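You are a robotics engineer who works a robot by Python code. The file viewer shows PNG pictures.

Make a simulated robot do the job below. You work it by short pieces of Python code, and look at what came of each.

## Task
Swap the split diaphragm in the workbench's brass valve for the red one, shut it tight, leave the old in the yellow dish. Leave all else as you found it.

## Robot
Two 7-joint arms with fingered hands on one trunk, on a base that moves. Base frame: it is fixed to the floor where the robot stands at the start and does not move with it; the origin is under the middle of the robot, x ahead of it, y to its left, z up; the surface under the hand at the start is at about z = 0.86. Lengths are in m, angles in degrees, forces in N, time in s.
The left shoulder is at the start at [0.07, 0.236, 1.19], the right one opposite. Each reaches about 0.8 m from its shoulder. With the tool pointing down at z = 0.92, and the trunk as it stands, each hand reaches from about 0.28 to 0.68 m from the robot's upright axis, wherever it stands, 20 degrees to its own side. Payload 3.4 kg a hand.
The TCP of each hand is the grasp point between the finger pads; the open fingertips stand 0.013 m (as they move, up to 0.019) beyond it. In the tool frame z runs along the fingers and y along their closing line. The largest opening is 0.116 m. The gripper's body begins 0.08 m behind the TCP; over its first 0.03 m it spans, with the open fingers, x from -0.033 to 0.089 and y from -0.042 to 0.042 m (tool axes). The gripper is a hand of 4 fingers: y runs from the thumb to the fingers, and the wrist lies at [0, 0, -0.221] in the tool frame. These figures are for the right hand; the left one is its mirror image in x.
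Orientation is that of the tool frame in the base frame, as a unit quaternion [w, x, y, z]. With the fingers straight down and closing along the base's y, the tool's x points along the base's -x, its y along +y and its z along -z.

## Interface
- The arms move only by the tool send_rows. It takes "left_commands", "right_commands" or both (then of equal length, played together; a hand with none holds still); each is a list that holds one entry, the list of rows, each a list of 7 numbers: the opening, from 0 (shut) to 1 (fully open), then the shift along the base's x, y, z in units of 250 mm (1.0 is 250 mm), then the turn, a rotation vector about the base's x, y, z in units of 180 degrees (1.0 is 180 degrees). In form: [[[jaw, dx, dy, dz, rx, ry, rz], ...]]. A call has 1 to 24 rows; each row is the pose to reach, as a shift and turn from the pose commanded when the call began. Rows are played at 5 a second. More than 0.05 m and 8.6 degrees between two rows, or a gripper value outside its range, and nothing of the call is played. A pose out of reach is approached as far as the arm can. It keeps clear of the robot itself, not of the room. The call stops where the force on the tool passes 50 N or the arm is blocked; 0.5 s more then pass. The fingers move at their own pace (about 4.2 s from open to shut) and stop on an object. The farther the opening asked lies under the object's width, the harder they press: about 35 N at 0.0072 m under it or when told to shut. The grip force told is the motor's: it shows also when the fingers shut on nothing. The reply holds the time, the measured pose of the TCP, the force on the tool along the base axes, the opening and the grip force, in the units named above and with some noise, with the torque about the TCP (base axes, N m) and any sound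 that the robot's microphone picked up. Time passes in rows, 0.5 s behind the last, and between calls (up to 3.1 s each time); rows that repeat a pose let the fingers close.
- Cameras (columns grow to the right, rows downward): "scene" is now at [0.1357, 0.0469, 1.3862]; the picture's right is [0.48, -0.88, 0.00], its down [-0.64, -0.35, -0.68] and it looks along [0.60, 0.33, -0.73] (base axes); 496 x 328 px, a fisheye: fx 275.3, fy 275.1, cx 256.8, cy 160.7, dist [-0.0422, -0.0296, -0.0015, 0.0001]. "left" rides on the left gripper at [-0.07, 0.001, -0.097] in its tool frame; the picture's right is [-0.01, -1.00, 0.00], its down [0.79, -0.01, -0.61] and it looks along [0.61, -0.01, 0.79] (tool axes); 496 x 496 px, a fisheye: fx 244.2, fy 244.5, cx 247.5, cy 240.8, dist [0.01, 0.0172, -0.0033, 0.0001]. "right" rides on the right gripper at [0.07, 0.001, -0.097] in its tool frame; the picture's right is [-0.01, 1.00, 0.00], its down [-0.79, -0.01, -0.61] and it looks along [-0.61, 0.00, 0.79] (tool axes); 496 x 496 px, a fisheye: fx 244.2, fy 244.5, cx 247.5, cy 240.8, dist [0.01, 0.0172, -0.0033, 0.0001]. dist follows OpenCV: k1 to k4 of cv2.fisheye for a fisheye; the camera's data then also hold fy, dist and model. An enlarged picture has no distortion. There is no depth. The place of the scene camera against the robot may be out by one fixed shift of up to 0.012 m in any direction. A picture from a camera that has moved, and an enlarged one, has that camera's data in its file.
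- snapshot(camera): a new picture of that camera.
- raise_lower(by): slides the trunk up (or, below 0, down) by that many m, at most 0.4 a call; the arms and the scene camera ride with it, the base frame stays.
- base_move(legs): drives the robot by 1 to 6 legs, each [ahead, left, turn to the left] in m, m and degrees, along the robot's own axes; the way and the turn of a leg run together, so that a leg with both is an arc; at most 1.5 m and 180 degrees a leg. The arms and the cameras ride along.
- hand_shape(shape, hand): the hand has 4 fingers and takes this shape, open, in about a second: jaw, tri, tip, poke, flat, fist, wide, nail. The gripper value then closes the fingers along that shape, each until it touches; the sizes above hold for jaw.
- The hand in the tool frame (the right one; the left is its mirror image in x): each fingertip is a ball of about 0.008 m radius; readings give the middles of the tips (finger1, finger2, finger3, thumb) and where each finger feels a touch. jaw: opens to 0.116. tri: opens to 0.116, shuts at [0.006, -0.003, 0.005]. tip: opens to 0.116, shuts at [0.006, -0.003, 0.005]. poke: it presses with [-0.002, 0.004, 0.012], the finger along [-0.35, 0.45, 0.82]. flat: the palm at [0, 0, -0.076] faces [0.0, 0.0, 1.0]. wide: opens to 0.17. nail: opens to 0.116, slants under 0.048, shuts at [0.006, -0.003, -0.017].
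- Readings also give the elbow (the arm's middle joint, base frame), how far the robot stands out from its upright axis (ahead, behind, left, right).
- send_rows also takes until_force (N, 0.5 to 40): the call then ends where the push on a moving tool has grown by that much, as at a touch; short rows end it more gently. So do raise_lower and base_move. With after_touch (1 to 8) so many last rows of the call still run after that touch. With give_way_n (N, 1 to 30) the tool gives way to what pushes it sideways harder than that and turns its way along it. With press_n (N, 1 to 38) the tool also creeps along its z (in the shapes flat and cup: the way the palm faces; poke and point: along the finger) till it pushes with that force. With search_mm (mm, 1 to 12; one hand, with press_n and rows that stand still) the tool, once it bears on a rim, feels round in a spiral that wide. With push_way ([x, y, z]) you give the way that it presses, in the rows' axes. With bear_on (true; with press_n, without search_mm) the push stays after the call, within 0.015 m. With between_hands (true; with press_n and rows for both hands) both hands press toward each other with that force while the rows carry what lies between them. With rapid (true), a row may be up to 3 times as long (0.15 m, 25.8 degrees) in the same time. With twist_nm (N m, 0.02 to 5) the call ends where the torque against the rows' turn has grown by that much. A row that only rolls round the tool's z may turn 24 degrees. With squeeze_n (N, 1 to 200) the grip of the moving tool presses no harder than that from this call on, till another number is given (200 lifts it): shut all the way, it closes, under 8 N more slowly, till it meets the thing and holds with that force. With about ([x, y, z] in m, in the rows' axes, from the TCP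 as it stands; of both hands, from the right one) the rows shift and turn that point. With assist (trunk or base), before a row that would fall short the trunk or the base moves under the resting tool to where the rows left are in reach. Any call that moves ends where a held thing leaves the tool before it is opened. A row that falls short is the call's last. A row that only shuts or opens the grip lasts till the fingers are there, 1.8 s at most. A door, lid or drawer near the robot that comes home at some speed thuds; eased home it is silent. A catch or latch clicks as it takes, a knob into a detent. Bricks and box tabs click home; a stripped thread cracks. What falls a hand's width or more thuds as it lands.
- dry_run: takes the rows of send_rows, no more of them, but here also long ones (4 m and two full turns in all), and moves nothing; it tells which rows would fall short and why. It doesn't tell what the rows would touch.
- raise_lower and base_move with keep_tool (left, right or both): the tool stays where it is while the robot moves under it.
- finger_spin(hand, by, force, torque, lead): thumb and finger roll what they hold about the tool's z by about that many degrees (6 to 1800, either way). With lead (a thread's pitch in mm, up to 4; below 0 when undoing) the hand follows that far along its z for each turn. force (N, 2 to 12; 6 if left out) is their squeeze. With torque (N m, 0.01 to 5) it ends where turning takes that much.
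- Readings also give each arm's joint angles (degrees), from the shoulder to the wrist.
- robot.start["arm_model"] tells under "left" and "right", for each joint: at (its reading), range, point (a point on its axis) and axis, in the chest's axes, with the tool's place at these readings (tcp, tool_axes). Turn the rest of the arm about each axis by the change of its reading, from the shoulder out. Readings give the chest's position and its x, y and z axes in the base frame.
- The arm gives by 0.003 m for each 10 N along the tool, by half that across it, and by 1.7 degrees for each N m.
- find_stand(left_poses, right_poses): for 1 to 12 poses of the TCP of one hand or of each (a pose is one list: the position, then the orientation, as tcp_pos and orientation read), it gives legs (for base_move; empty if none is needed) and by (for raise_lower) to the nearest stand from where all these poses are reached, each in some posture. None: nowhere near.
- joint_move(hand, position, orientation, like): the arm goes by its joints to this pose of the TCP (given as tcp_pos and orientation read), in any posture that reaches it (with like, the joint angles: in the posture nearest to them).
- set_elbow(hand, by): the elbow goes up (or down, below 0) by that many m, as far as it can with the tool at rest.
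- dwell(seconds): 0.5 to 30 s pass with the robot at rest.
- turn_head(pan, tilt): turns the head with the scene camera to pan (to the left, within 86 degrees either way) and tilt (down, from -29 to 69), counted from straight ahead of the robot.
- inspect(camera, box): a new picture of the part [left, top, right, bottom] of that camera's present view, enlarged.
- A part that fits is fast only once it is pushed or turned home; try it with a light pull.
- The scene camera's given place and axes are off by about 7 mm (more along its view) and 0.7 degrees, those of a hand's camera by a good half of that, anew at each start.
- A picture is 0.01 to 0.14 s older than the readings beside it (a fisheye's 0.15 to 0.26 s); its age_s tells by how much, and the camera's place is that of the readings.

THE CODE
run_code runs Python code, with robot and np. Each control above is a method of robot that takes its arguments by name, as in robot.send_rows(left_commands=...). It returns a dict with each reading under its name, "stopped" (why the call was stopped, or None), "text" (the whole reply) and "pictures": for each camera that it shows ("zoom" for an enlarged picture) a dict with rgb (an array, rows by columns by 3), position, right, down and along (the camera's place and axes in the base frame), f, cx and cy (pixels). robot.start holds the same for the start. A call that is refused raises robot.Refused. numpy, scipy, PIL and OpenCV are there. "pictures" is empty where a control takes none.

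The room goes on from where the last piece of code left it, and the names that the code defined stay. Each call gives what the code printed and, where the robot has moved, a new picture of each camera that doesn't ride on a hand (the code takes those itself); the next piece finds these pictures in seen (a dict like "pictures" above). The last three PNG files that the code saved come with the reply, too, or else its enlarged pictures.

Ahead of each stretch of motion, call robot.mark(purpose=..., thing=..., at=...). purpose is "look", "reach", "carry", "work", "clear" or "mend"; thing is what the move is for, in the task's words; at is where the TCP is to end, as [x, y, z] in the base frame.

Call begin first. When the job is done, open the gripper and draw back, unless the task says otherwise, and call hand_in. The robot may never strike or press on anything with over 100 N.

Request:
begin()

```text
The code runs in /workdir/runs/start0.
clock: 0.0
left_tcp_pos: [0.3559, 0.4271, 1.122]
left_orientation: [0.0, 0.0, 1.0, 0.0]
left_force: [0.4, -0.4, -0.3]
left_moment: [-0.01, -0.03, 0.01]
left_opening: 0.1161
left_finger_force: 0.0
left_shape: jaw
left_fingertips: [[-0.0191, 0.0667, 0.0048], [0.0192, 0.0653, 0.0048], [0.0194, -0.0653, 0.0052], [-0.0195, -0.0651, 0.0045]]
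left_joint angles: [18.4, 124.3, -10.5, 111.4, 123.9, -87.6, 102.0]
left_elbow: [0.051, 0.4645, 1.3406]
right_tcp_pos: [0.5698, -0.0056, 1.0542]
right_orientation: [-0.001, 0.0, 1.0, -0.001]
right_force: [-0.6, -0.2, -0.1]
right_moment: [0.0, 0.01, -0.01]
right_opening: 0.1158
right_finger_force: 0.1
right_shape: jaw
right_fingertips: [[0.0192, 0.0665, 0.0046], [-0.0186, 0.066, 0.0048], [-0.0189, -0.0656, 0.0046], [0.0183, -0.0661, 0.0048]]
right_joint angles: [107.4, -1.1, -106.4, 46.2, -66.1, 90.4, 134.8]
right_elbow: [0.3318, -0.2061, 1.2637]
trunk travel left (down, up): [-0.696, 0.244]
robot x, y, heading: [0.0019, 0.001, -0.1]
stands out: [0.62, 0.263, 0.537, 0.292]
chest position: [0.0027, 0.0022, 1.1897]
chest axes: [[1.0, 0.0, -0.0025], [0.0, 1.0, -0.0016], [0.0025, 0.0016, 1.0]]
head pan, tilt: [28.5, 46.9]
at 0 s; pictures: scene
```

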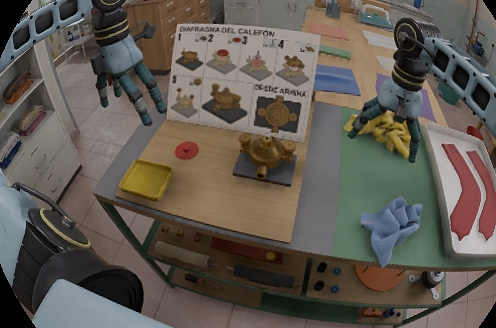

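```python
from PIL import Image
import json
print(robot.start.keys())
def save(p,name,scale=1):
    im=Image.fromarray(np.asarray(p['rgb']).astype(np.uint8))
    if scale!=1: im=im.resize((int(im.width*scale),int(im.height*scale)),Image.LANCZOS)
    im.save(name)
r=robot.inspect(camera='scene',box=[160,15,330,145])
print(r['text'])
z=r['pictures']['zoom']; print({k:v for k,v in z.items() if k!='rgb'}, z['rgb'].shape)
save(z,'a.png')
r=robot.inspect(camera='scene',box=[225,120,310,195])
z2=r['pictures']['zoom'];save(z2,'b.png')
r=robot.inspect(camera='scene',box=[110,125,220,210])
z3=r['pictures']['zoom'];save(z3,'c.png')
print(robot.start['arm_model'])
```

```text
dict_keys(['stopped', 'text', 'clock', 'left_tcp_pos', 'left_orientation', 'left_force', 'left_moment', 'left_opening', 'left_finger_force', 'left_shape', 'left_fingertips', 'left_joint angles', 'left_elbow', 'right_tcp_pos', 'right_orientation', 'right_force', 'right_moment', 'right_opening', 'right_finger_force', 'right_shape', 'right_fingertips', 'right_joint angles', 'right_elbow', 'trunk travel left (down, up)', 'robot x, y, heading', 'stands out', 'chest position', 'chest axes', 'head pan, tilt', 'pictures', 'arm_model'])
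2.46 times; it has an f, cx and cy of its own
{'position': array([0.1357, 0.0469, 1.3862]), 'right': array([ 4.771e-01, -8.789e-01,  2.000e-04]), 'down': array([-0.643 , -0.3492, -0.6816]), 'along': array([ 0.5991,  0.3251, -0.7317]), 'f': 678.2, 'cx': 285.5, 'cy': 482.2, 'age_s': 0.219} (496, 496, 3)
{'left': {'at': [18.37, 124.32, -10.45, 111.4, 123.92, -87.64, 101.96], 'range': [[-66.0, 170.0], [-23.0, 147.0], [-147.0, 147.0], [2.0, 144.0], [-164.0, 164.0], [-115.0, 115.0], [-172.0, 172.0]], 'point': [[0.067, 0.1673, 0.0005], [0.067, 0.2342, 0.0006], [0.0524, 0.3019, 0.0446], [0.0462, 0.4628, 0.1521], [0.1466, 0.4659, 0.1646], [0.3484, 0.4233, 0.1569], [0.3487, 0.4235, 0.1019]], 'axis': [[0.0, -1.0, -0.0016], [0.9483, -0.0005, 0.3175], [0.179, -0.8251, -0.5359], [0.0859, 0.5557, -0.8269], [-0.9778, 0.2061, 0.037], [-0.2064, -0.9785, -0.0042], [-0.005, -0.0033, 1.0]], 'slides': [False, False, False, False, False, False, False], 'tcp': [0.3495, 0.4241, -0.0645], 'tool_axes': [[-1.0, -0.0007, -0.005], [-0.0008, 1.0, 0.0032], [0.005, 0.0033, -1.0]]}, 'right': {'at': [107.35, -1.06, -106.39, 46.19, -66.11, 90.4, 134.83], 'range': [[-66.0, 170.0], [-23.0, 147.0], [-147.0, 147.0], [2.0, 144.0], [-164.0, 164.0], [-115.0, 115.0], [-172.0, 172.0]], 'point': [[0.067, -0.1711, 0.0], [0.067, -0.238, -0.0001], [0.1453, -0.2365, 0.0245], [0.3298, -0.2055, 0.0743], [0.417, -0.1557, 0.087], [0.5634, -0.0102, 0.0893], [0.5636, -0.0101, 0.0343]], 'axis': [[0.0, -1.0, -0.0016], [0.3006, 0.0015, -0.9537], [0.9536, 0.0181, 0.3006], [-0.2934, 0.2807, 0.9139], [0.7091, 0.705, 0.0111], [-0.7051, 0.7091, -0.001], [0.0037, 0.0023, -1.0]], 'slides': [False, False, False, False, False, False, False], 'tcp': [0.5642, -0.0097, -0.1321], 'tool_axes': [[-1.0, -0.0001, -0.0037], [-0.0001, 1.0, 0.0023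], [0.0037, 0.0023, -1.0]]}}
at 0 s; pictures: a.png, b.png, c.png
```

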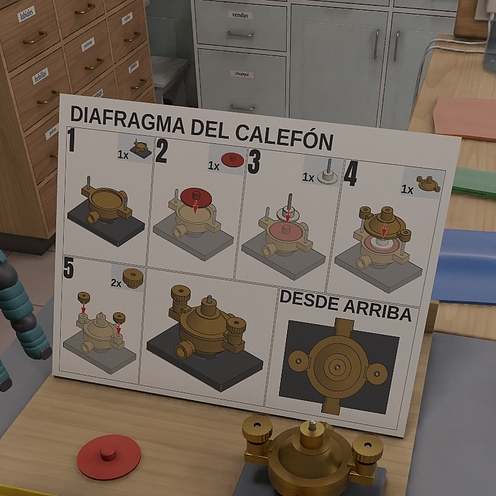

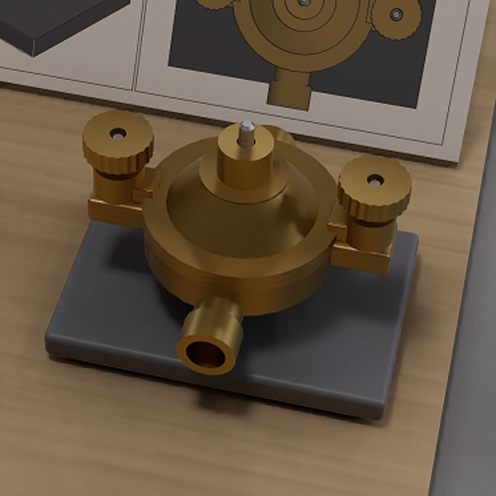

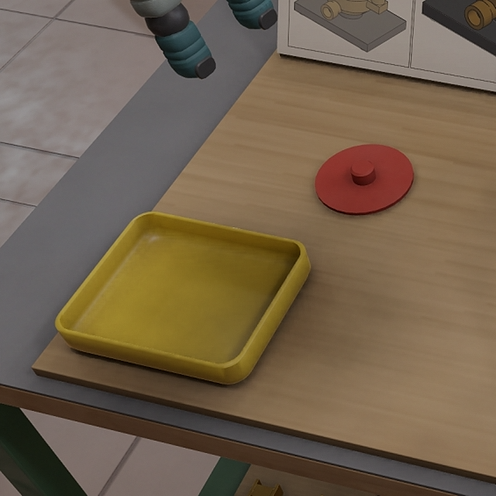

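```python
ims=[]
for box in ([172,30,242,80],[238,33,312,88],[168,72,250,128],[248,80,310,138]):
    r=robot.inspect(camera='scene',box=box)
    ims.append(r['pictures']['zoom']['rgb'])
print([i.shape for i in ims])
Image.fromarray(np.vstack([np.hstack(ims[:2]),np.hstack(ims[2:])])).resize((1400,1400),Image.LANCZOS).save('a.png')
L0=robot.snapshot(camera='left')['pictures']['left']
R0=robot.snapshot(camera='right')['pictures']['right']
save(L0,'b.png',2);save(R0,'c.png',2)
print({k:v for k,v in L0.items() if k!='rgb'})
print({k:v for k,v in R0.items() if k!='rgb'})
print({k:v for k,v in robot.start['pictures']['scene'].items() if k!='rgb'})
```

```text
[(496, 496, 3), (496, 496, 3), (496, 496, 3), (496, 496, 3)]
{'position': array([0.4246, 0.4277, 1.2197]), 'right': array([ 8.6e-03, -1.0e+00, -1.0e-04]), 'down': array([-0.7948, -0.0069,  0.6068]), 'along': array([-0.6068, -0.0051, -0.7949]), 'f': 244.2, 'cx': 247.5, 'cy': 240.8, 'fy': 244.5, 'dist': array([ 0.01  ,  0.0172, -0.0033,  0.0001]), 'model': 'fisheye', 'age_s': 0.204}
{'position': array([ 0.5005, -0.0056,  1.1523]), 'right': array([8.3e-03, 1.0e+00, 2.0e-04]), 'down': array([ 0.7959, -0.0068,  0.6055]), 'along': array([ 0.6054, -0.0049, -0.7959]), 'f': 244.2, 'cx': 247.5, 'cy': 240.8, 'fy': 244.5, 'dist': array([ 0.01  ,  0.0172, -0.0033,  0.0001]), 'model': 'fisheye', 'age_s': 0.226}
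{'position': array([0.1357, 0.0469, 1.3862]), 'right': array([ 4.771e-01, -8.789e-01,  2.000e-04]), 'down': array([-0.643 , -0.3492, -0.6816]), 'along': array([ 0.5991,  0.3251, -0.7317]), 'f': 275.3, 'cx': 256.8, 'cy': 160.7, 'fy': 275.1, 'dist': array([-0.0422, -0.0296, -0.0015,  0.0001]), 'model': 'fisheye', 'age_s': 0.219}
at 0 s; pictures: a.png, b.png, c.png
```

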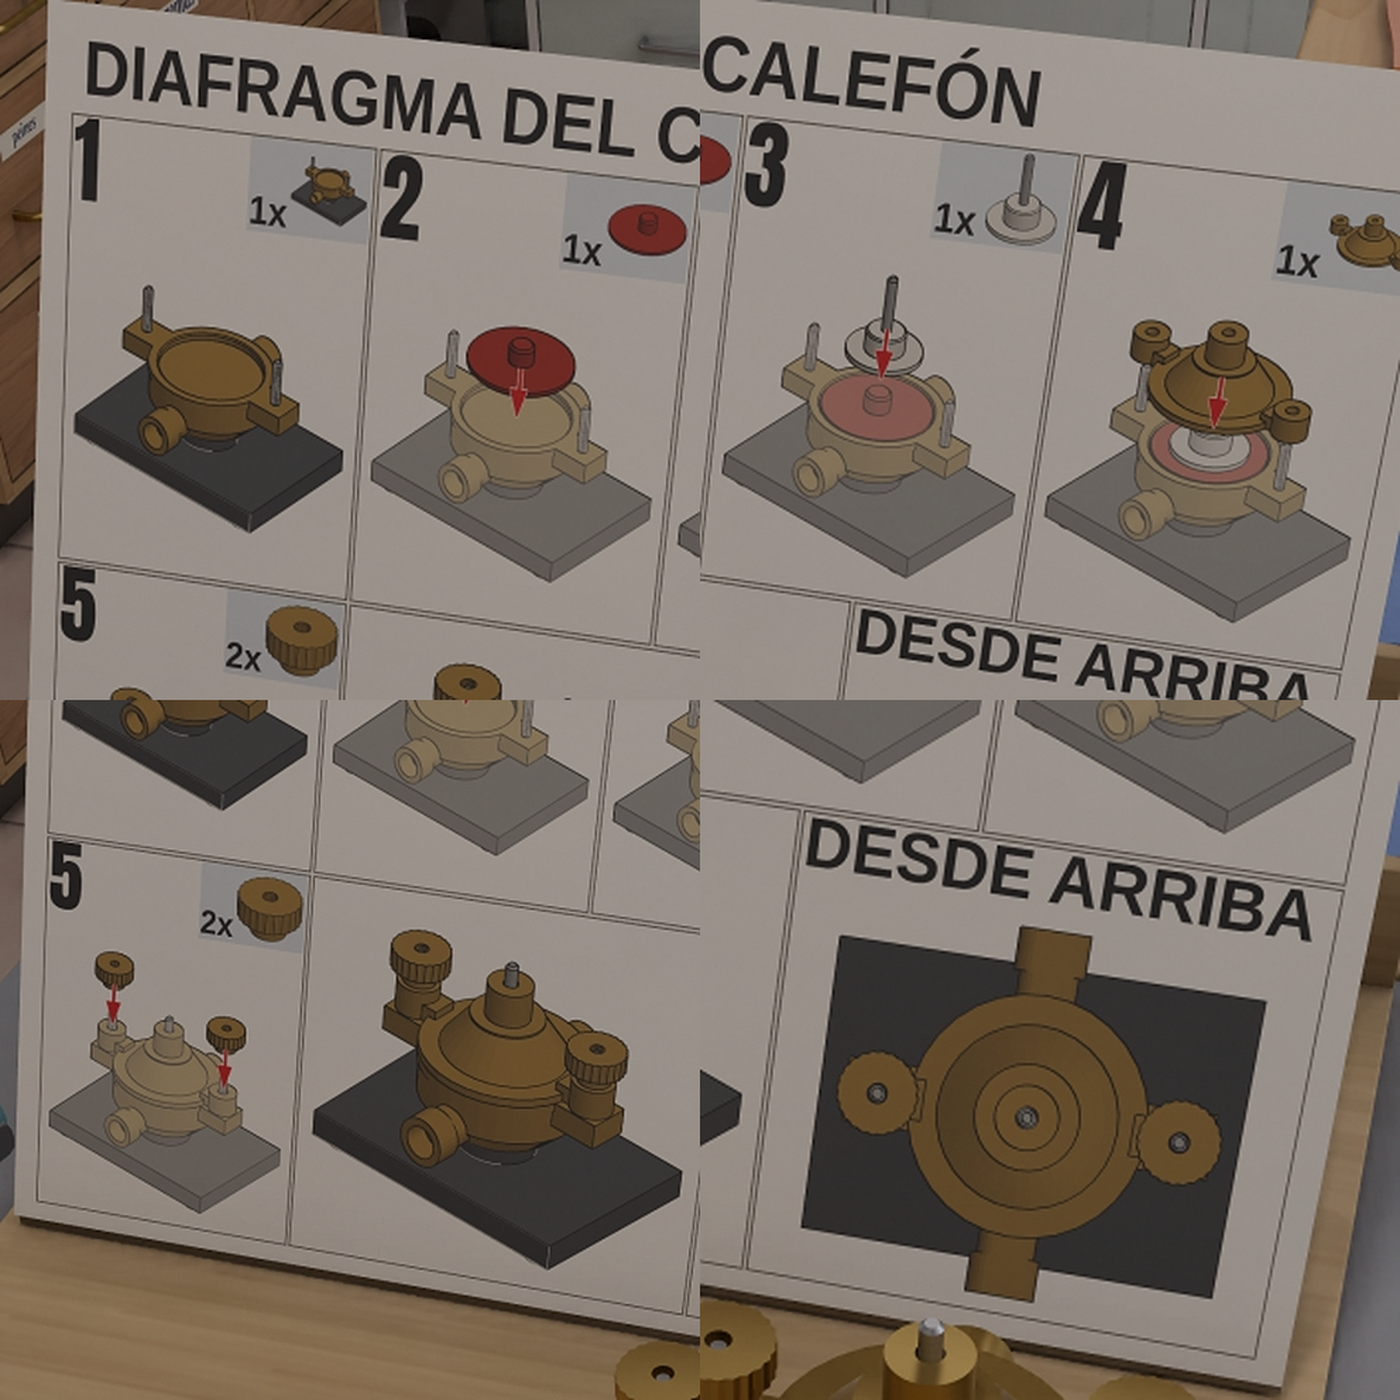

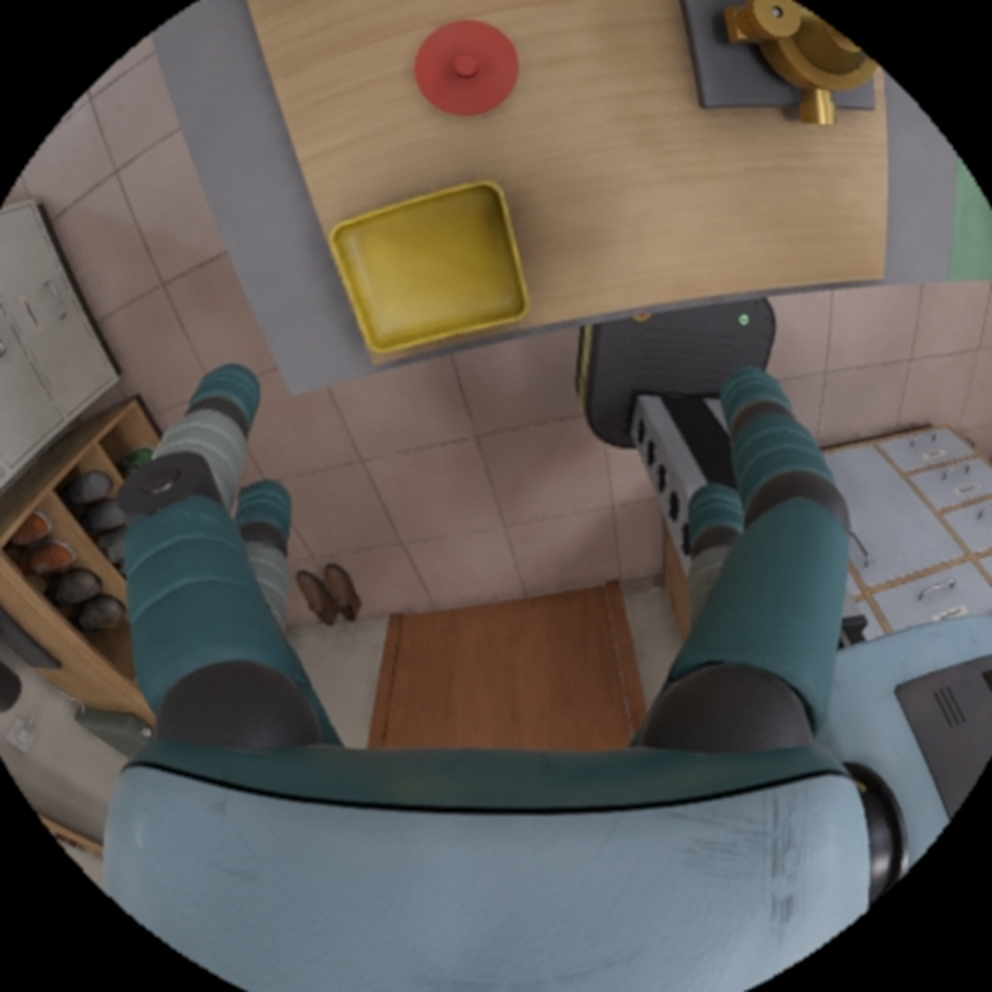

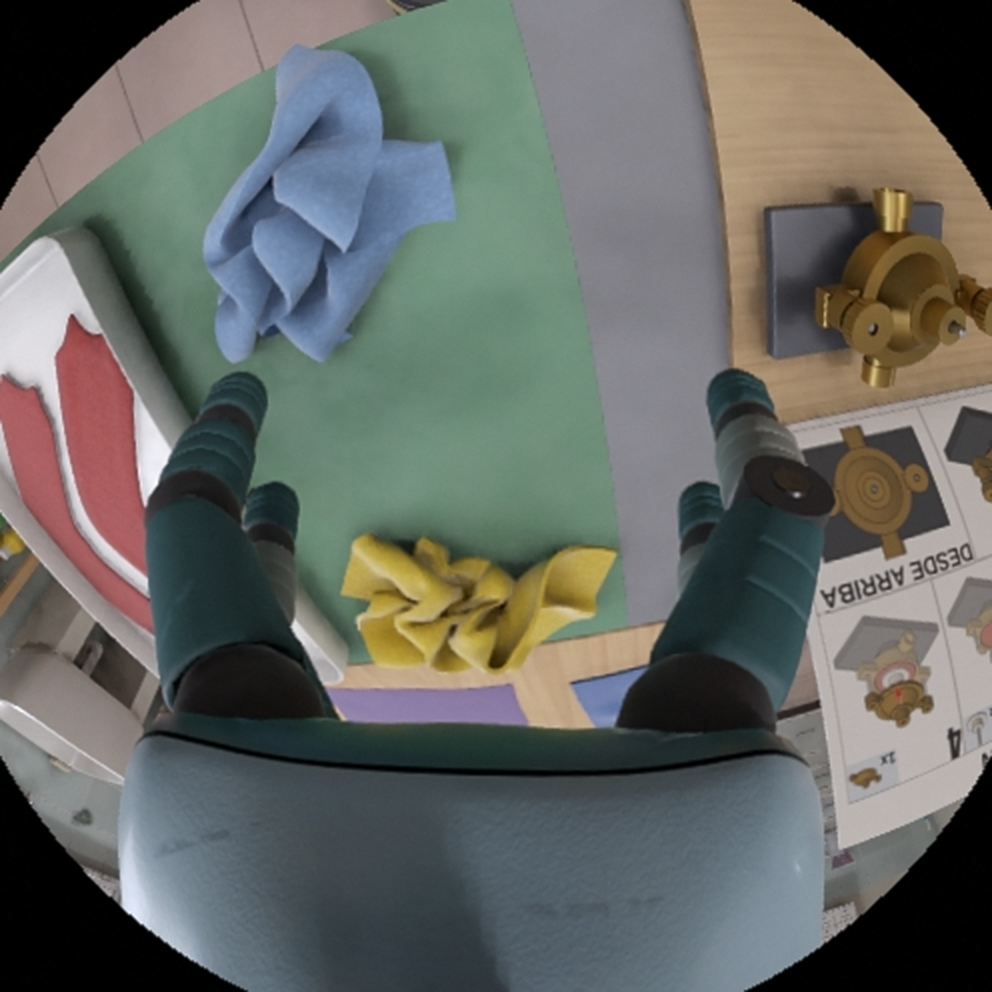

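```python
import cv2
from PIL import ImageDraw
from scipy.spatial.transform import Rotation as Rot
from scipy.optimize import least_squares
def camR(p):
    M=np.array([p['right'],p['down'],p['along']],float).T
    U,_,Vt=np.linalg.svd(M); return U@Vt
def ray(p,u,v):
    x=(u-p['cx'])/p['f']; y=(v-p['cy'])/p.get('fy',p['f'])
    if p.get('model')=='fisheye':
        td=np.hypot(x,y); k=p['dist']; t=td
        for _ in range(30):
            t=t-(t*(1+k[0]*t**2+k[1]*t**4+k[2]*t**6+k[3]*t**8)-td)/(1+3*k[0]*t**2+5*k[1]*t**4+7*k[2]*t**6+9*k[3]*t**8)
        d=np.array([x/td*np.sin(t),y/td*np.sin(t),np.cos(t)]) if td>1e-9 else np.array([0,0,1.])
    else: d=np.array([x,y,1.])
    d=camR(p)@d
    return np.array(p['position'],float), d/np.linalg.norm(d)
def proj(p,P):
    P=np.asarray(P,float); q=(P-np.array(p['position']))@camR(p)
    if p.get('model')=='fisheye':
        rr=np.hypot(q[...,0],q[...,1]); t=np.arctan2(rr,q[...,2]); k=p['dist']
        td=t*(1+k[0]*t**2+k[1]*t**4+k[2]*t**6+k[3]*t**8)
        x=q[...,0]/rr*td; y=q[...,1]/rr*td
    else: x=q[...,0]/q[...,2]; y=q[...,1]/q[...,2]
    return np.stack([x*p['f']+p['cx'], y*p.get('fy',p['f'])+p['cy']],-1)
def onz(p,u,v,z):
    o,d=ray(p,u,v); return o+d*(z-o[2])/d[2]
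def tri(*obs):
    A=np.zeros((3,3));b=np.zeros(3);rs=[]
    for p,u,v in obs:
        o,d=ray(p,u,v); M=np.eye(3)-np.outer(d,d);A+=M;b+=M@o;rs.append((o,M))
    P=np.linalg.solve(A,b)
    return P,[round(float(np.linalg.norm(M@(P-o)))*1000,2) for o,M in rs]
def zoom(cam,box):
    return robot.inspect(camera=cam,box=[int(round(b)) for b in box])['pictures']['zoom']
def info(p): return {k:v for k,v in p.items() if k!='rgb'}
def grid(p,name,scale=2,step=50,pts=None,curves=None):
    im=Image.fromarray(np.asarray(p['rgb']).astype(np.uint8))
    im=im.resize((im.width*scale,im.height*scale),Image.LANCZOS)
    d=ImageDraw.Draw(im)
    T=lambda x:(x+0.5)*scale-0.5
    if pts is not None:
        for u,v in pts:
            d.line([T(u)-6,T(v),T(u)+6,T(v)],fill=(0,255,0)); d.line([T(u),T(v)-6,T(u),T(v)+6],fill=(0,255,0))
    if curves is not None:
        for c in curves:
            for u,v in c: d.point([T(u),T(v)],fill=(0,255,255))
    im.save(name)
np.set_printoptions(precision=4,suppress=True,linewidth=150)
S1=zoom('scene',[228,122,304,190]); R1=zoom('right',[376,85,496,205]); L1=zoom('left',[335,0,445,110])
for p in (S1,R1,L1): print(info(p))
grid(S1,'a.png');grid(R1,'b.png');grid(L1,'c.png')
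```

```text
{'position': array([0.1357, 0.0469, 1.3862]), 'right': array([ 0.4771, -0.8789,  0.0002]), 'down': array([-0.643 , -0.3492, -0.6816]), 'along': array([ 0.5991,  0.3251, -0.7317]), 'f': 1770.2, 'cx': 186.9, 'cy': 278.7, 'age_s': 0.219}
{'position': array([ 0.5005, -0.0056,  1.1523]), 'right': array([0.0083, 1.    , 0.0002]), 'down': array([ 0.7959, -0.0068,  0.6055]), 'along': array([ 0.6054, -0.0049, -0.7959]), 'f': 250.2, 'cx': -40.7, 'cy': 536.3, 'age_s': 0.226}
{'position': array([0.4246, 0.4277, 1.2197]), 'right': array([ 0.0086, -1.    , -0.0001]), 'down': array([-0.7948, -0.0069,  0.6068]), 'along': array([-0.6068, -0.0051, -0.7949]), 'f': 286.6, 'cx': -118.8, 'cy': 614.4, 'age_s': 0.204}
at 0 s; pictures: a.png, b.png, c.png
```

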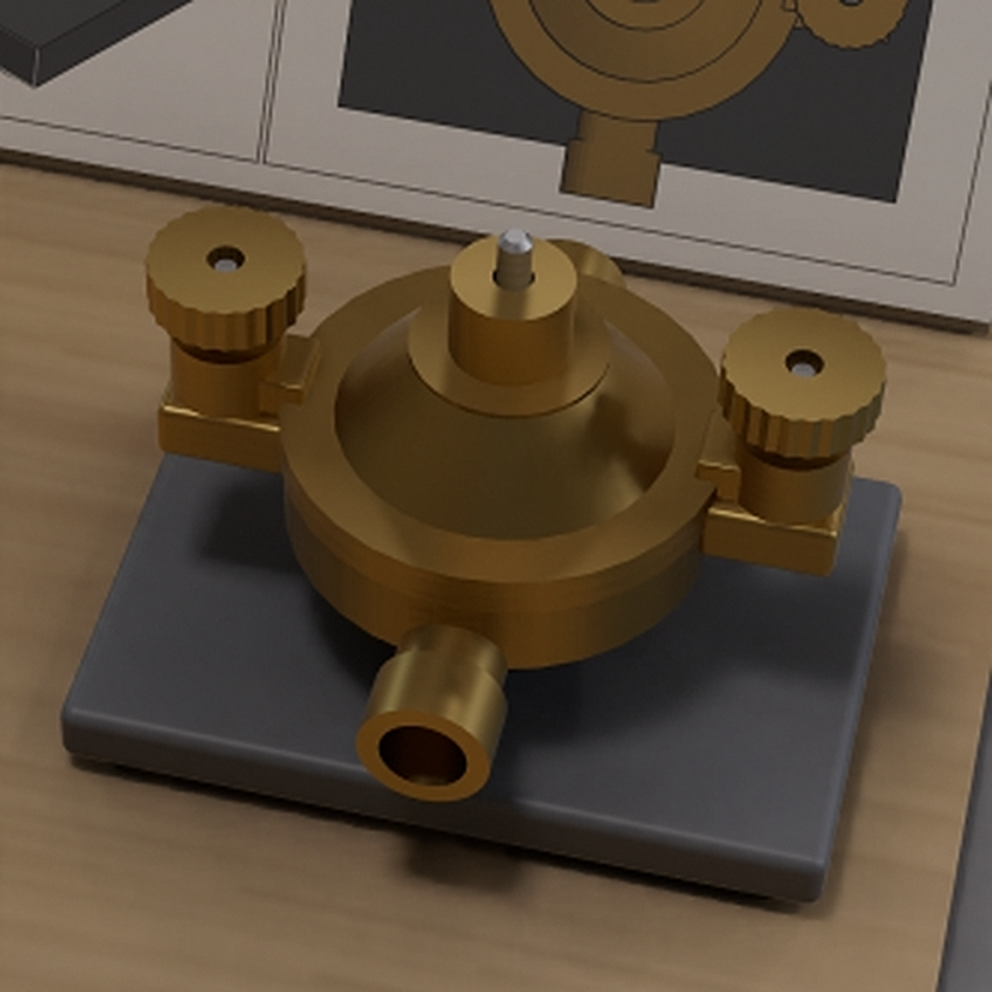

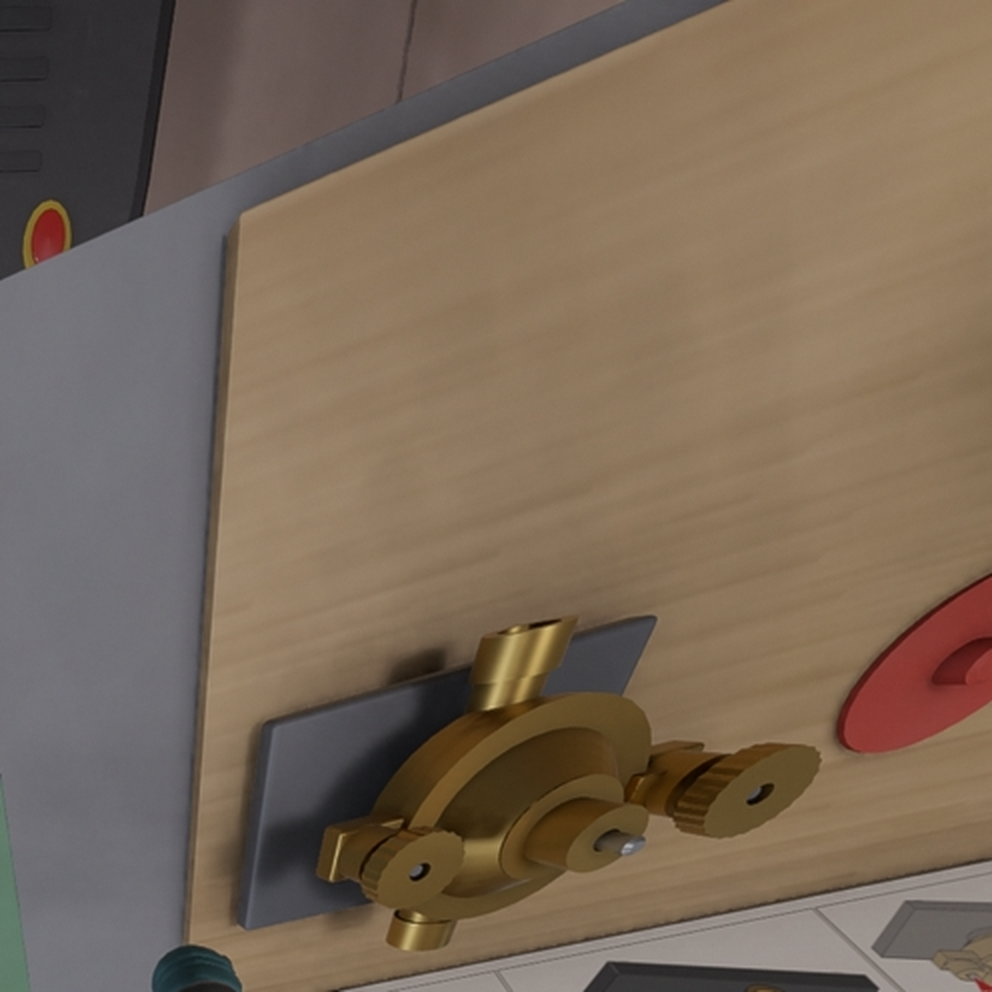

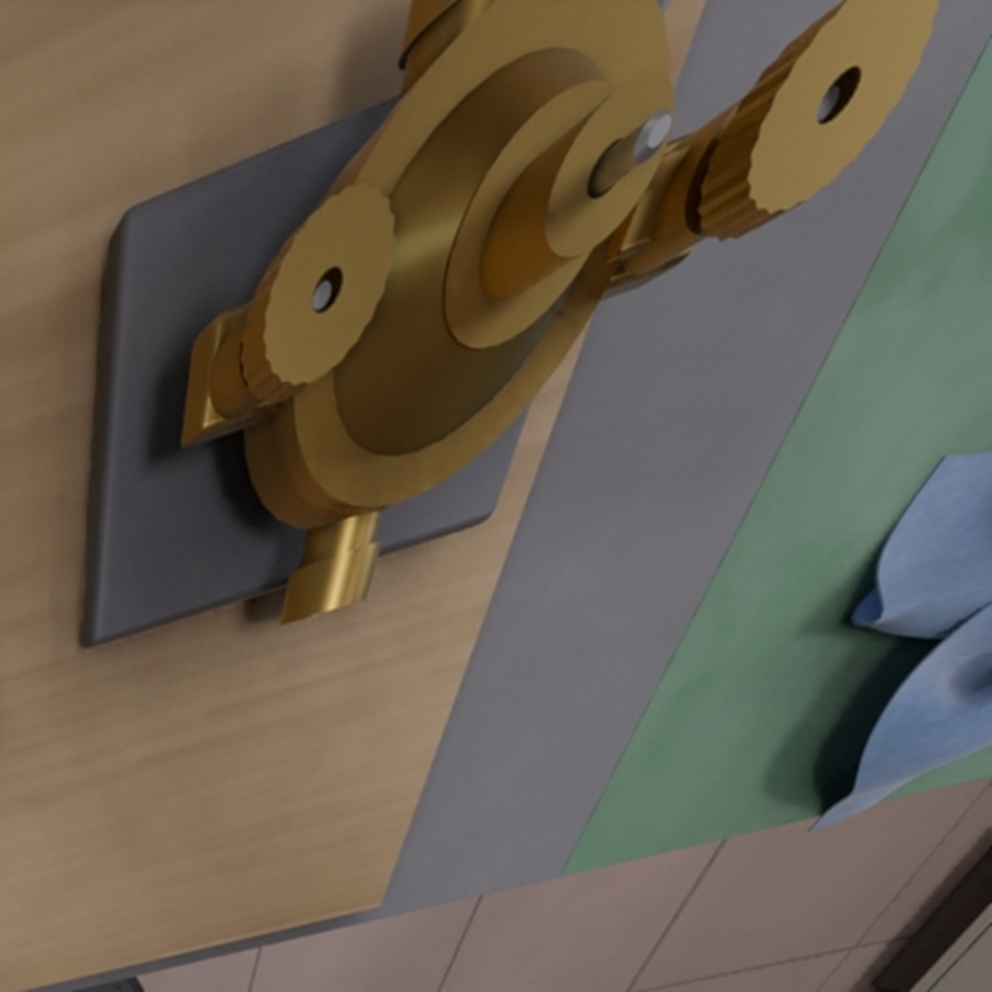

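```python
def h(p,u,v,s=2): return (p,(u+0.5)/s-0.5,(v+0.5)/s-0.5)
F={'nutL':[(225,259),(761,794),(328,289)],'nutR':[(804,362),(420,870),(839,95)],'pin':[(516,236),(630,847),(657,129)],
 'plate_fr':[(826,866),(265,722),(492,515)],'plate_fl':[(64,710),(656,616),(90,645)]}
for k,(a,b,c) in F.items():
    print(k,'all',*tri(h(S1,*a),h(R1,*b),h(L1,*c)),'hands',*tri(h(R1,*b),h(L1,*c)),'S+R',*tri(h(S1,*a),h(R1,*b)),'S+L',*tri(h(S1,*a),h(L1,*c)))
print('board corner',tri(h(R1,242,213),h(L1,381,906)))
S2=zoom('scene',[112,128,212,208]); L2=zoom('left',[140,0,320,190])
grid(S2,'a.png');grid(L2,'b.png')
S0=robot.snapshot(camera='scene')['pictures']['scene']; grid(S0,'c.png',3)
```

```text
nutL all [0.5297 0.2874 0.9606] [6.29, 4.91, 3.31] hands [0.5295 0.2838 0.9568] [1.25, 1.25] S+R [0.5338 0.2925 0.9563] [4.74, 4.74] S+L [0.5252 0.2893 0.9691] [1.86, 1.86]
nutR all [0.5547 0.1861 0.9605] [6.88, 5.59, 2.76] hands [0.5545 0.1815 0.9569] [0.53, 0.53] S+R [0.5592 0.1901 0.9553] [5.6, 5.6] S+L [0.5505 0.1903 0.968 ] [1.94, 1.94]
pin all [0.5431 0.2366 0.9766] [6.88, 5.49, 3.19] hands [0.5429 0.2321 0.9728] [0.81, 0.81] S+R [0.5477 0.2415 0.9719] [5.38, 5.38] S+L [0.5386 0.2399 0.9845] [2.13, 2.13]
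plate_fr all [0.5125 0.1545 0.885 ] [8.72, 7.58, 2.76] hands [0.5118 0.1491 0.8789] [0.51, 0.51] S+R [0.5153 0.1562 0.8815] [7.92, 7.92] S+L [0.5088 0.1607 0.8949] [1.75, 1.75]
plate_fl all [0.4777 0.2942 0.8859] [7.31, 5.93, 3.99] hands [0.4766 0.2913 0.8802] [1.93, 1.93] S+R [0.4811 0.2976 0.8821] [6.05, 6.05] S+L [0.474  0.2965 0.8969] [2.15, 2.15]
board corner (array([0.3808, 0.0951, 0.8681]), [2.39, 2.39])
at 0 s; pictures: a.png, b.png, c.png
```

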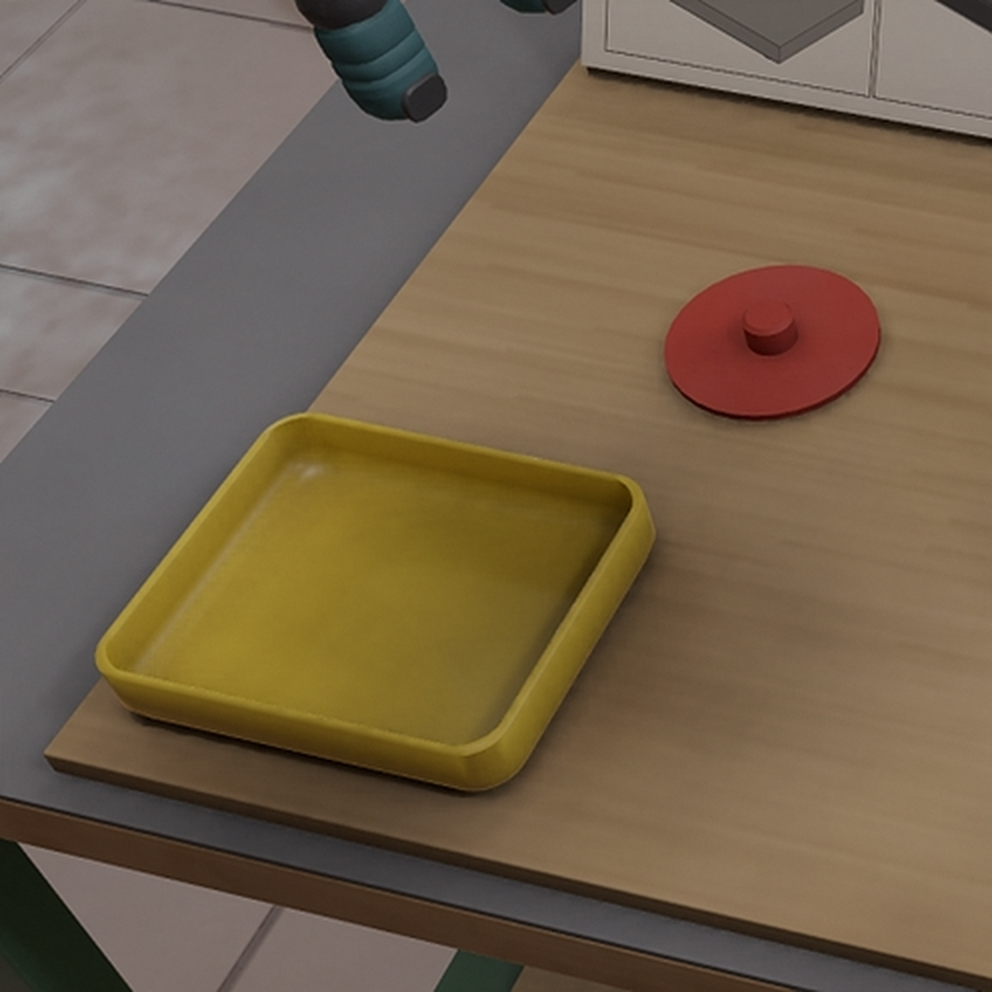

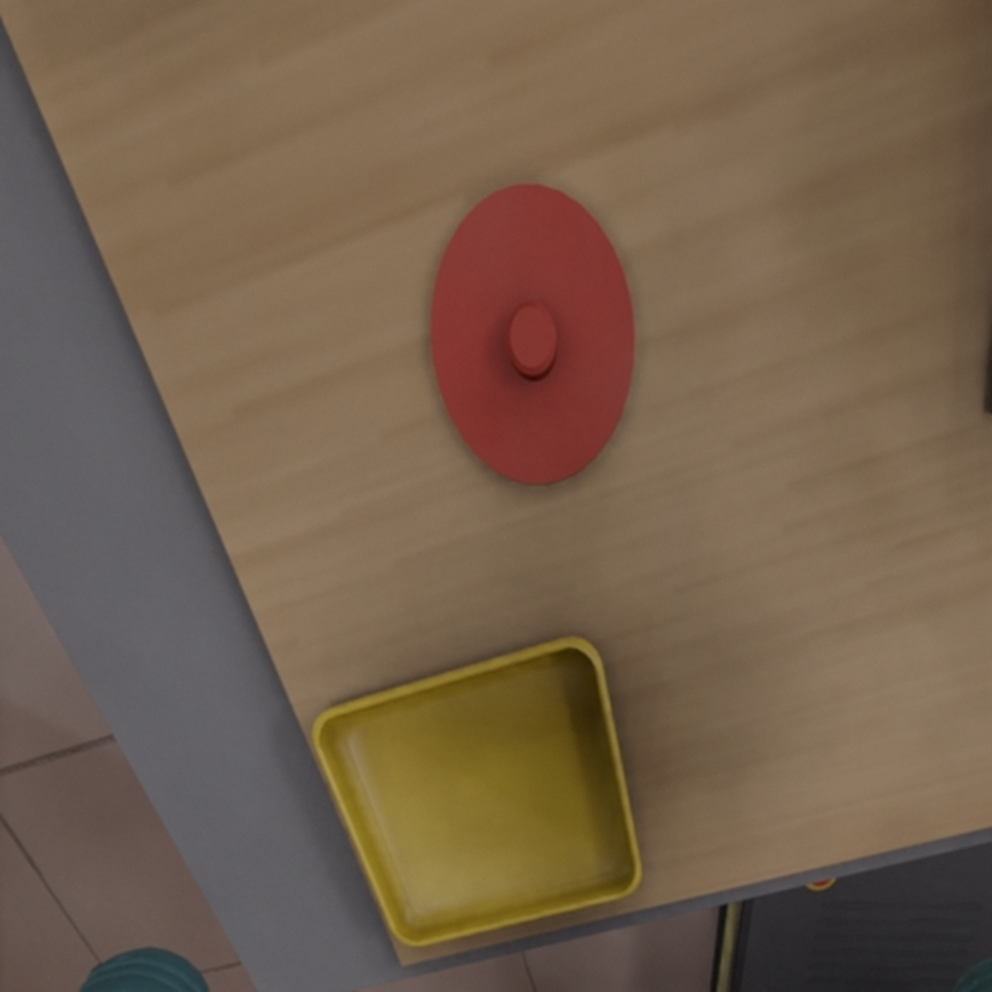

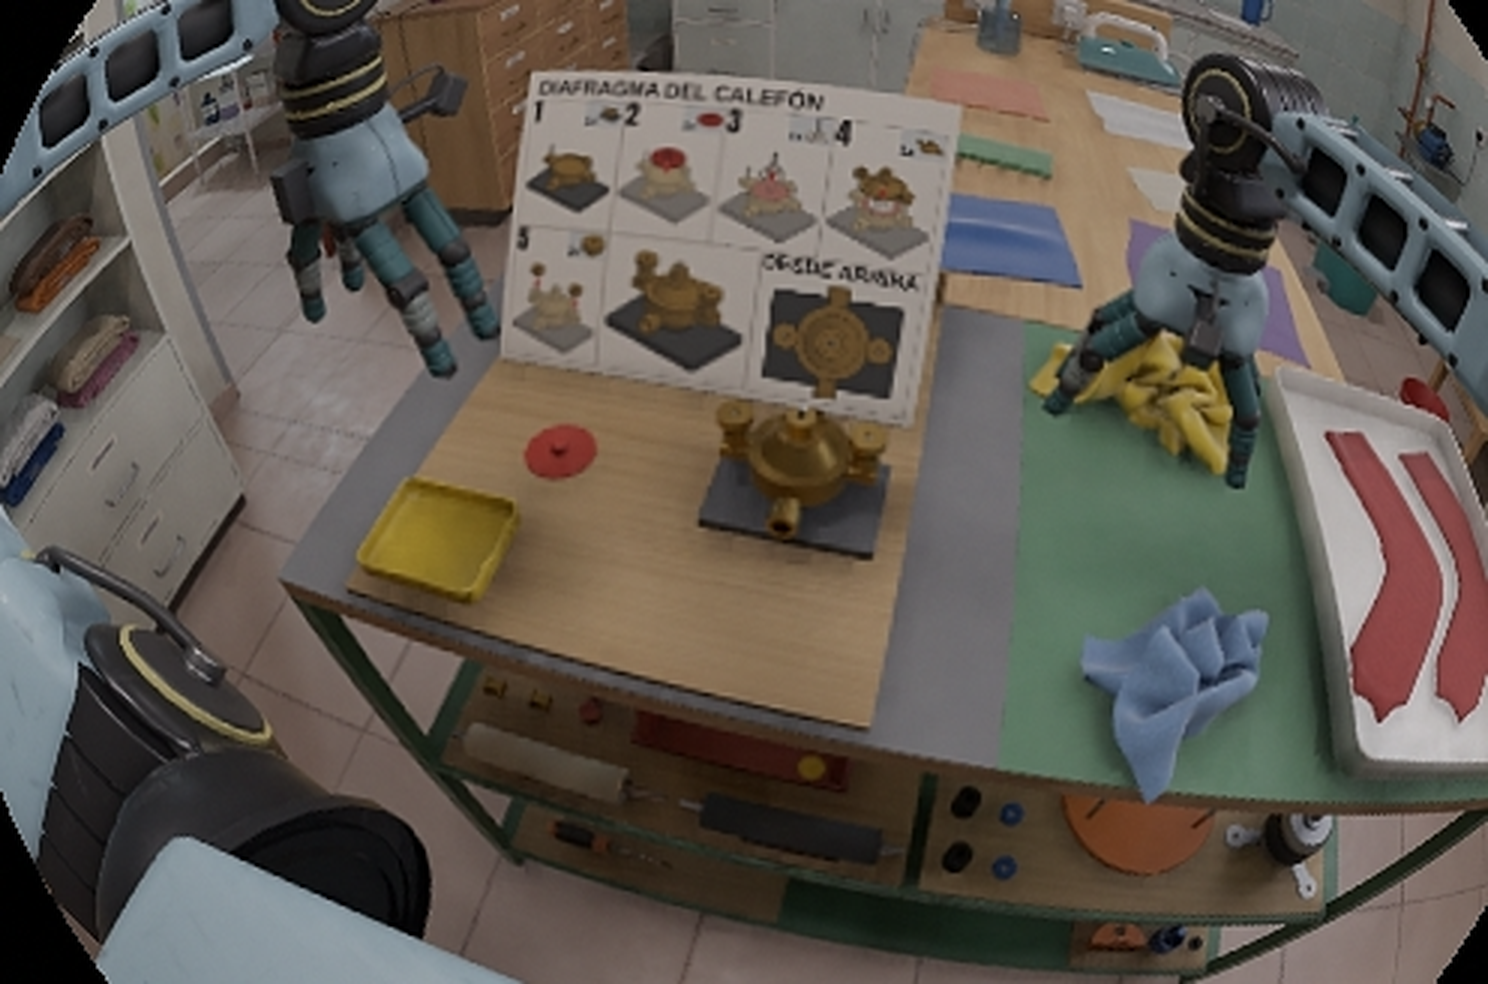

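```python
# scene camera shift from hand-camera triangulation
Ps={k:tri(h(R1,*b),h(L1,*c))[0] for k,(a,b,c) in F.items()}
def shifted(p,s):
    q=dict(p); q['position']=np.array(p['position'])+s; return q
def res(s):
    return np.concatenate([proj(shifted(S1,s),Ps[k])-np.array(h(S1,*F[k][0])[1:]) for k in F]+[s*100])
sol=least_squares(res,np.zeros(3)); sS=sol.x; print(sS,sol.fun)
S0c=shifted(S0,sS);S2c=shifted(S2,sS);S1c=shifted(S1,sS)
print('red knob',tri(h(S2c,768,318),h(L2,532,338)))
print('board fl',tri(h(S2c,45,755),h(L2,402,964)))
zb=0.868
for n,uv in {'card bl':(501,360),'card br':(914,428),'board fr':(870,722),'board fl':(349,589),'dish':(440,548),'red':(561,452)}.items():
    print(n,onz(*h(S0c,*uv,3),zb))
print('card tr',tri(h(S0c,963,105,3),h(R0,841,846)))
for uv in [(316,718),(597,635),(643,890),(402,947)]: print('dish corner',onz(*h(L2,*uv),zb+0.02))
def Rq(q): return Rot.from_quat([q[1],q[2],q[3],q[0]])
def qR(R): q=R.as_quat(); return [float(q[3]),float(q[0]),float(q[1]),float(q[2])]
R_down=Rq([0,0,1,0])
def Ryaw(a): return Rot.from_euler('z',a,degrees=True)*R_down
p0=np.array(robot.start['left_tcp_pos'])
for tgt in ([0.53,0.284,0.955],[0.555,0.18,0.955],[0.543,0.232,1.06],[0.42,0.2,0.88],[0.35,0.46,0.89]):
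    d=(np.array(tgt)-p0)/0.25
    print(robot.dry_run(left_commands=[[[1,*map(float,d),0,0,-76.3/180]]])['text'])
```

```text
[-0.0142 -0.0151  0.0043] [ 0.9175 -1.0881 -2.7368 -1.6813  0.1226  1.1863  1.7453  1.4079  0.0607  0.2426 -1.4221 -1.5077  0.4289]
red knob (array([0.4884, 0.4468, 0.883 ]), [1.04, 1.04])
board fl (array([0.2684, 0.5258, 0.8646]), [2.7, 2.7])
card bl [0.5694 0.6028 0.868 ]
card br [0.6748 0.1804 0.868 ]
board fr [0.3808 0.0938 0.868 ]
board fl [0.2675 0.5228 0.868 ]
dish [0.3468 0.4773 0.868 ]
red [0.4913 0.4527 0.868 ]
card tr (array([0.8226, 0.218 , 1.132 ]), [3.45, 3.45])
dish corner [0.3845 0.5363 0.888 ]
dish corner [0.4126 0.4244 0.888 ]
dish corner [0.3175 0.4019 0.888 ]
dish corner [0.2894 0.5161 0.888 ]
every row is in reach
left fingertips at the last pose, as now bent (base frame): [[0.597, 0.281, 0.951], [0.587, 0.318, 0.951], [0.459, 0.286, 0.95], [0.468, 0.249, 0.951]]
left hand would fall short: row 1 (row 1: joint 1, 2 at its end (1 is at the shoulder); short by 0.026 m and 5.0 degrees; another posture of the arm reaches the last pose; with assist the robot looks for a place from which the rows are in reach)
left fingertips at the last pose, as now bent (base frame): [[0.622, 0.177, 0.951], [0.612, 0.214, 0.951], [0.484, 0.182, 0.95], [0.493, 0.145, 0.951]]
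every row is in reach
left fingertips at the last pose, as now bent (base frame): [[0.61, 0.229, 1.056], [0.6, 0.266, 1.056], [0.472, 0.234, 1.055], [0.481, 0.197, 1.056]]
every row is in reach
left fingertips at the last pose, as now bent (base frame): [[0.487, 0.197, 0.876], [0.477, 0.234, 0.876], [0.349, 0.202, 0.875], [0.358, 0.165, 0.876]]
every row is in reach
left fingertips at the last pose, as now bent (base frame): [[0.417, 0.457, 0.886], [0.407, 0.494, 0.886], [0.279, 0.462, 0.885], [0.288, 0.425, 0.886]]
at 0 s; pictures: scene
```

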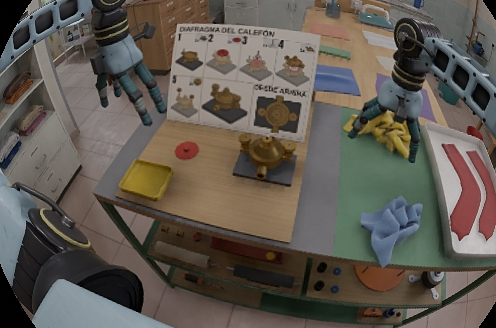

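```python
AM=robot.start['arm_model']
def fk(side,q):
    m=AM[side]; T=np.eye(4); pts=[]
    for i in range(7):
        a=np.array(m['axis'][i]);a/=np.linalg.norm(a);p=np.array(m['point'][i])
        pts.append(T[:3,:3]@p+T[:3,3])
        Rm=Rot.from_rotvec(a*np.radians(q[i]-m['at'][i])).as_matrix()
        Ti=np.eye(4);Ti[:3,:3]=Rm;Ti[:3,3]=p-Rm@p;T=T@Ti
    return T[:3,:3]@np.array(m['tcp'])+T[:3,3], T[:3,:3]@np.array(m['tool_axes']).T, np.array(pts)
chest=np.array(robot.start['chest position'])
def ik(side,P,Rm,q0,ez=None,dz=0):
    rg=np.array(AM[side]['range'])
    def f(q):
        p,Rr,pts=fk(side,q)
        e=[*(p+chest+[0,0,dz]-P)*1000,*Rot.from_matrix(Rr@Rm.T).as_rotvec()*200]
        if ez is not None: e.append((pts[3][2]-ez)*30)
        return np.array(e+list((q-q0)*0.002))
    s=least_squares(f,np.clip(q0,rg[:,0]+1,rg[:,1]-1),bounds=(rg[:,0],rg[:,1]))
    return s.x,np.linalg.norm(s.fun[:6]),fk(side,s.x)[2][3]
T_={'nutL':[0.53,0.284,0.955],'nutR':[0.555,0.18,0.955],'over':[0.543,0.232,1.03],'park':[0.42,0.2,0.88],'red':[0.488,0.447,0.885],'dish':[0.35,0.47,0.89]}
for dz in (0,0.1):
  for nm,q0 in (('A',np.array(AM['left']['at'])),('B',np.array([100,30,-100,50,90,-90,90.])),('C',np.array([100,30,100,50,-90,-90,90.]))):
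    for ez in (0.05,):
      print(dz,nm,ez)
      for k,P in T_.items():
        q,e,el=ik('left',np.array(P),Ryaw(-76.3).as_matrix(),q0,ez-dz,dz); print('  ',k,q.round(0),round(e,1),el.round(3))
print(robot.find_stand(left_poses=[[*P,*qR(Ryaw(-76.3))] for P in T_.values()])['text'])
```

```text
0 A 0.05
   nutL [-66. 135.  52.  86. 109. -72.  45.] 0.0 [0.265 0.412 0.07 ]
   nutR [-66. 147.  53.  85. 113. -66.  55.] 19.0 [0.295 0.364 0.084]
   over [-66. 141.  65.  81. 110. -84.  50.] 0.0 [0.28  0.387 0.083]
   park [-66. 135.  45. 114.  96. -58.  75.] 0.0 [0.266 0.412 0.068]
   red [-62. 120.  34.  81. 111. -62.  23.] 0.0 [0.212 0.463 0.05 ]
   dish [ 18. 103. -42. 111.  94. -65.  27.] 0.0 [0.073 0.505 0.05 ]
0 B 0.05
   nutL [ 108.   48. -118.   86.  103.  -77.   47.] 0.0 [0.263 0.42  0.05 ]
   nutR [ 104.   31. -115.   77.  106.  -76.   55.] 0.0 [0.31  0.352 0.05 ]
   over [ 104.   42. -100.   81.  100.  -91.   52.] 0.0 [0.284 0.395 0.05 ]
   park [ 109.   48. -129.  114.   93.  -63.   75.] 0.0 [0.263 0.421 0.05 ]
   red [ 117.   60. -146.   81.  110.  -62.   23.] 0.0 [0.212 0.463 0.05 ]
   dish [ 19. 103. -42. 111.  94. -65.  27.] 0.0 [0.073 0.505 0.05 ]
0 C 0.05
   nutL [ 124.  -23.  145.   85. -130.  -59.  -22.] 0.1 [0.294 0.142 0.125]
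   nutR [ 115.  -23.  147.   61. -134.  -73.   -3.] 30.8 [0.311 0.142 0.088]
   over [ 129.  -23.  147.   75. -137.  -73.  -11.] 13.9 [0.281 0.141 0.147]
   park [ 118.  -23.  147.   99. -113.  -62.  -40.] 78.1 [0.306 0.141 0.1  ]
   red [ 104.   -9.  124.   81. -110.  -62.  -49.] 0.0 [0.337 0.214 0.05 ]
   dish [103. -14. 116. 111. -94. -65. -80.] 0.0 [0.334 0.192 0.05 ]
0.1 A 0.05
   nutL [-66. 147.  29.  84. 123. -48.  40.] 6.3 [0.293 0.371 0.075]
   nutR [-66. 147.  38.  93. 112. -44.  57.] 51.4 [0.294 0.368 0.078]
   over [-66. 147.  45.  82. 117. -64.  48.] 0.1 [0.295 0.366 0.081]
   park [  78.   48. -110.  104.   74.  -64.   75.] 0.0 [ 0.262  0.421 -0.05 ]
   red [ 72.  62. -99.  71.  90. -64.  23.] 0.0 [ 0.211  0.463 -0.05 ]
   dish [-27.  81.   1. 103.  75. -66.  27.] 0.0 [ 0.073  0.504 -0.05 ]
0.1 B 0.05
   nutL [ 75.  49. -89.  81.  82. -79.  47.] 0.0 [ 0.263  0.42  -0.05 ]
   nutR [ 78.  31. -93.  72.  83. -79.  55.] 0.0 [ 0.31   0.352 -0.05 ]
   over [ 75.  42. -75.  82.  78. -93.  52.] 0.0 [ 0.284  0.395 -0.05 ]
   park [  78.   48. -110.  104.   74.  -64.   75.] 0.0 [ 0.262  0.421 -0.05 ]
   red [ 72.  62. -99.  71.  90. -64.  23.] 0.0 [ 0.212  0.463 -0.05 ]
   dish [-27.  81.   1. 103.  75. -66.  27.] 0.0 [ 0.073  0.504 -0.05 ]
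0.1 C 0.05
   nutL [ 108.  -23.  142.   81. -120.  -52.  -26.] 0.2 [0.319 0.144 0.061]
   nutR [ 103.  -23.  147.   59. -132.  -61.   -3.] 23.4 [0.324 0.142 0.035]
   over [ 118.  -23.  147.   76. -131.  -62.  -14.] 15.1 [0.306 0.141 0.1  ]
   park [ 101.  -23.  147.   89. -106.  -53.  -39.] 65.9 [0.325 0.142 0.025]
   red [ 82. -10. 114.  71. -90. -64. -49.] 0.0 [ 0.337  0.214 -0.05 ]
   dish [ 82. -14. 115. 103. -75. -66. -79.] 0.0 [ 0.334  0.192 -0.05 ]
legs: [[0.075, 0.0, 0.0]]
by: 0.0
at 0 s; pictures: scene
```

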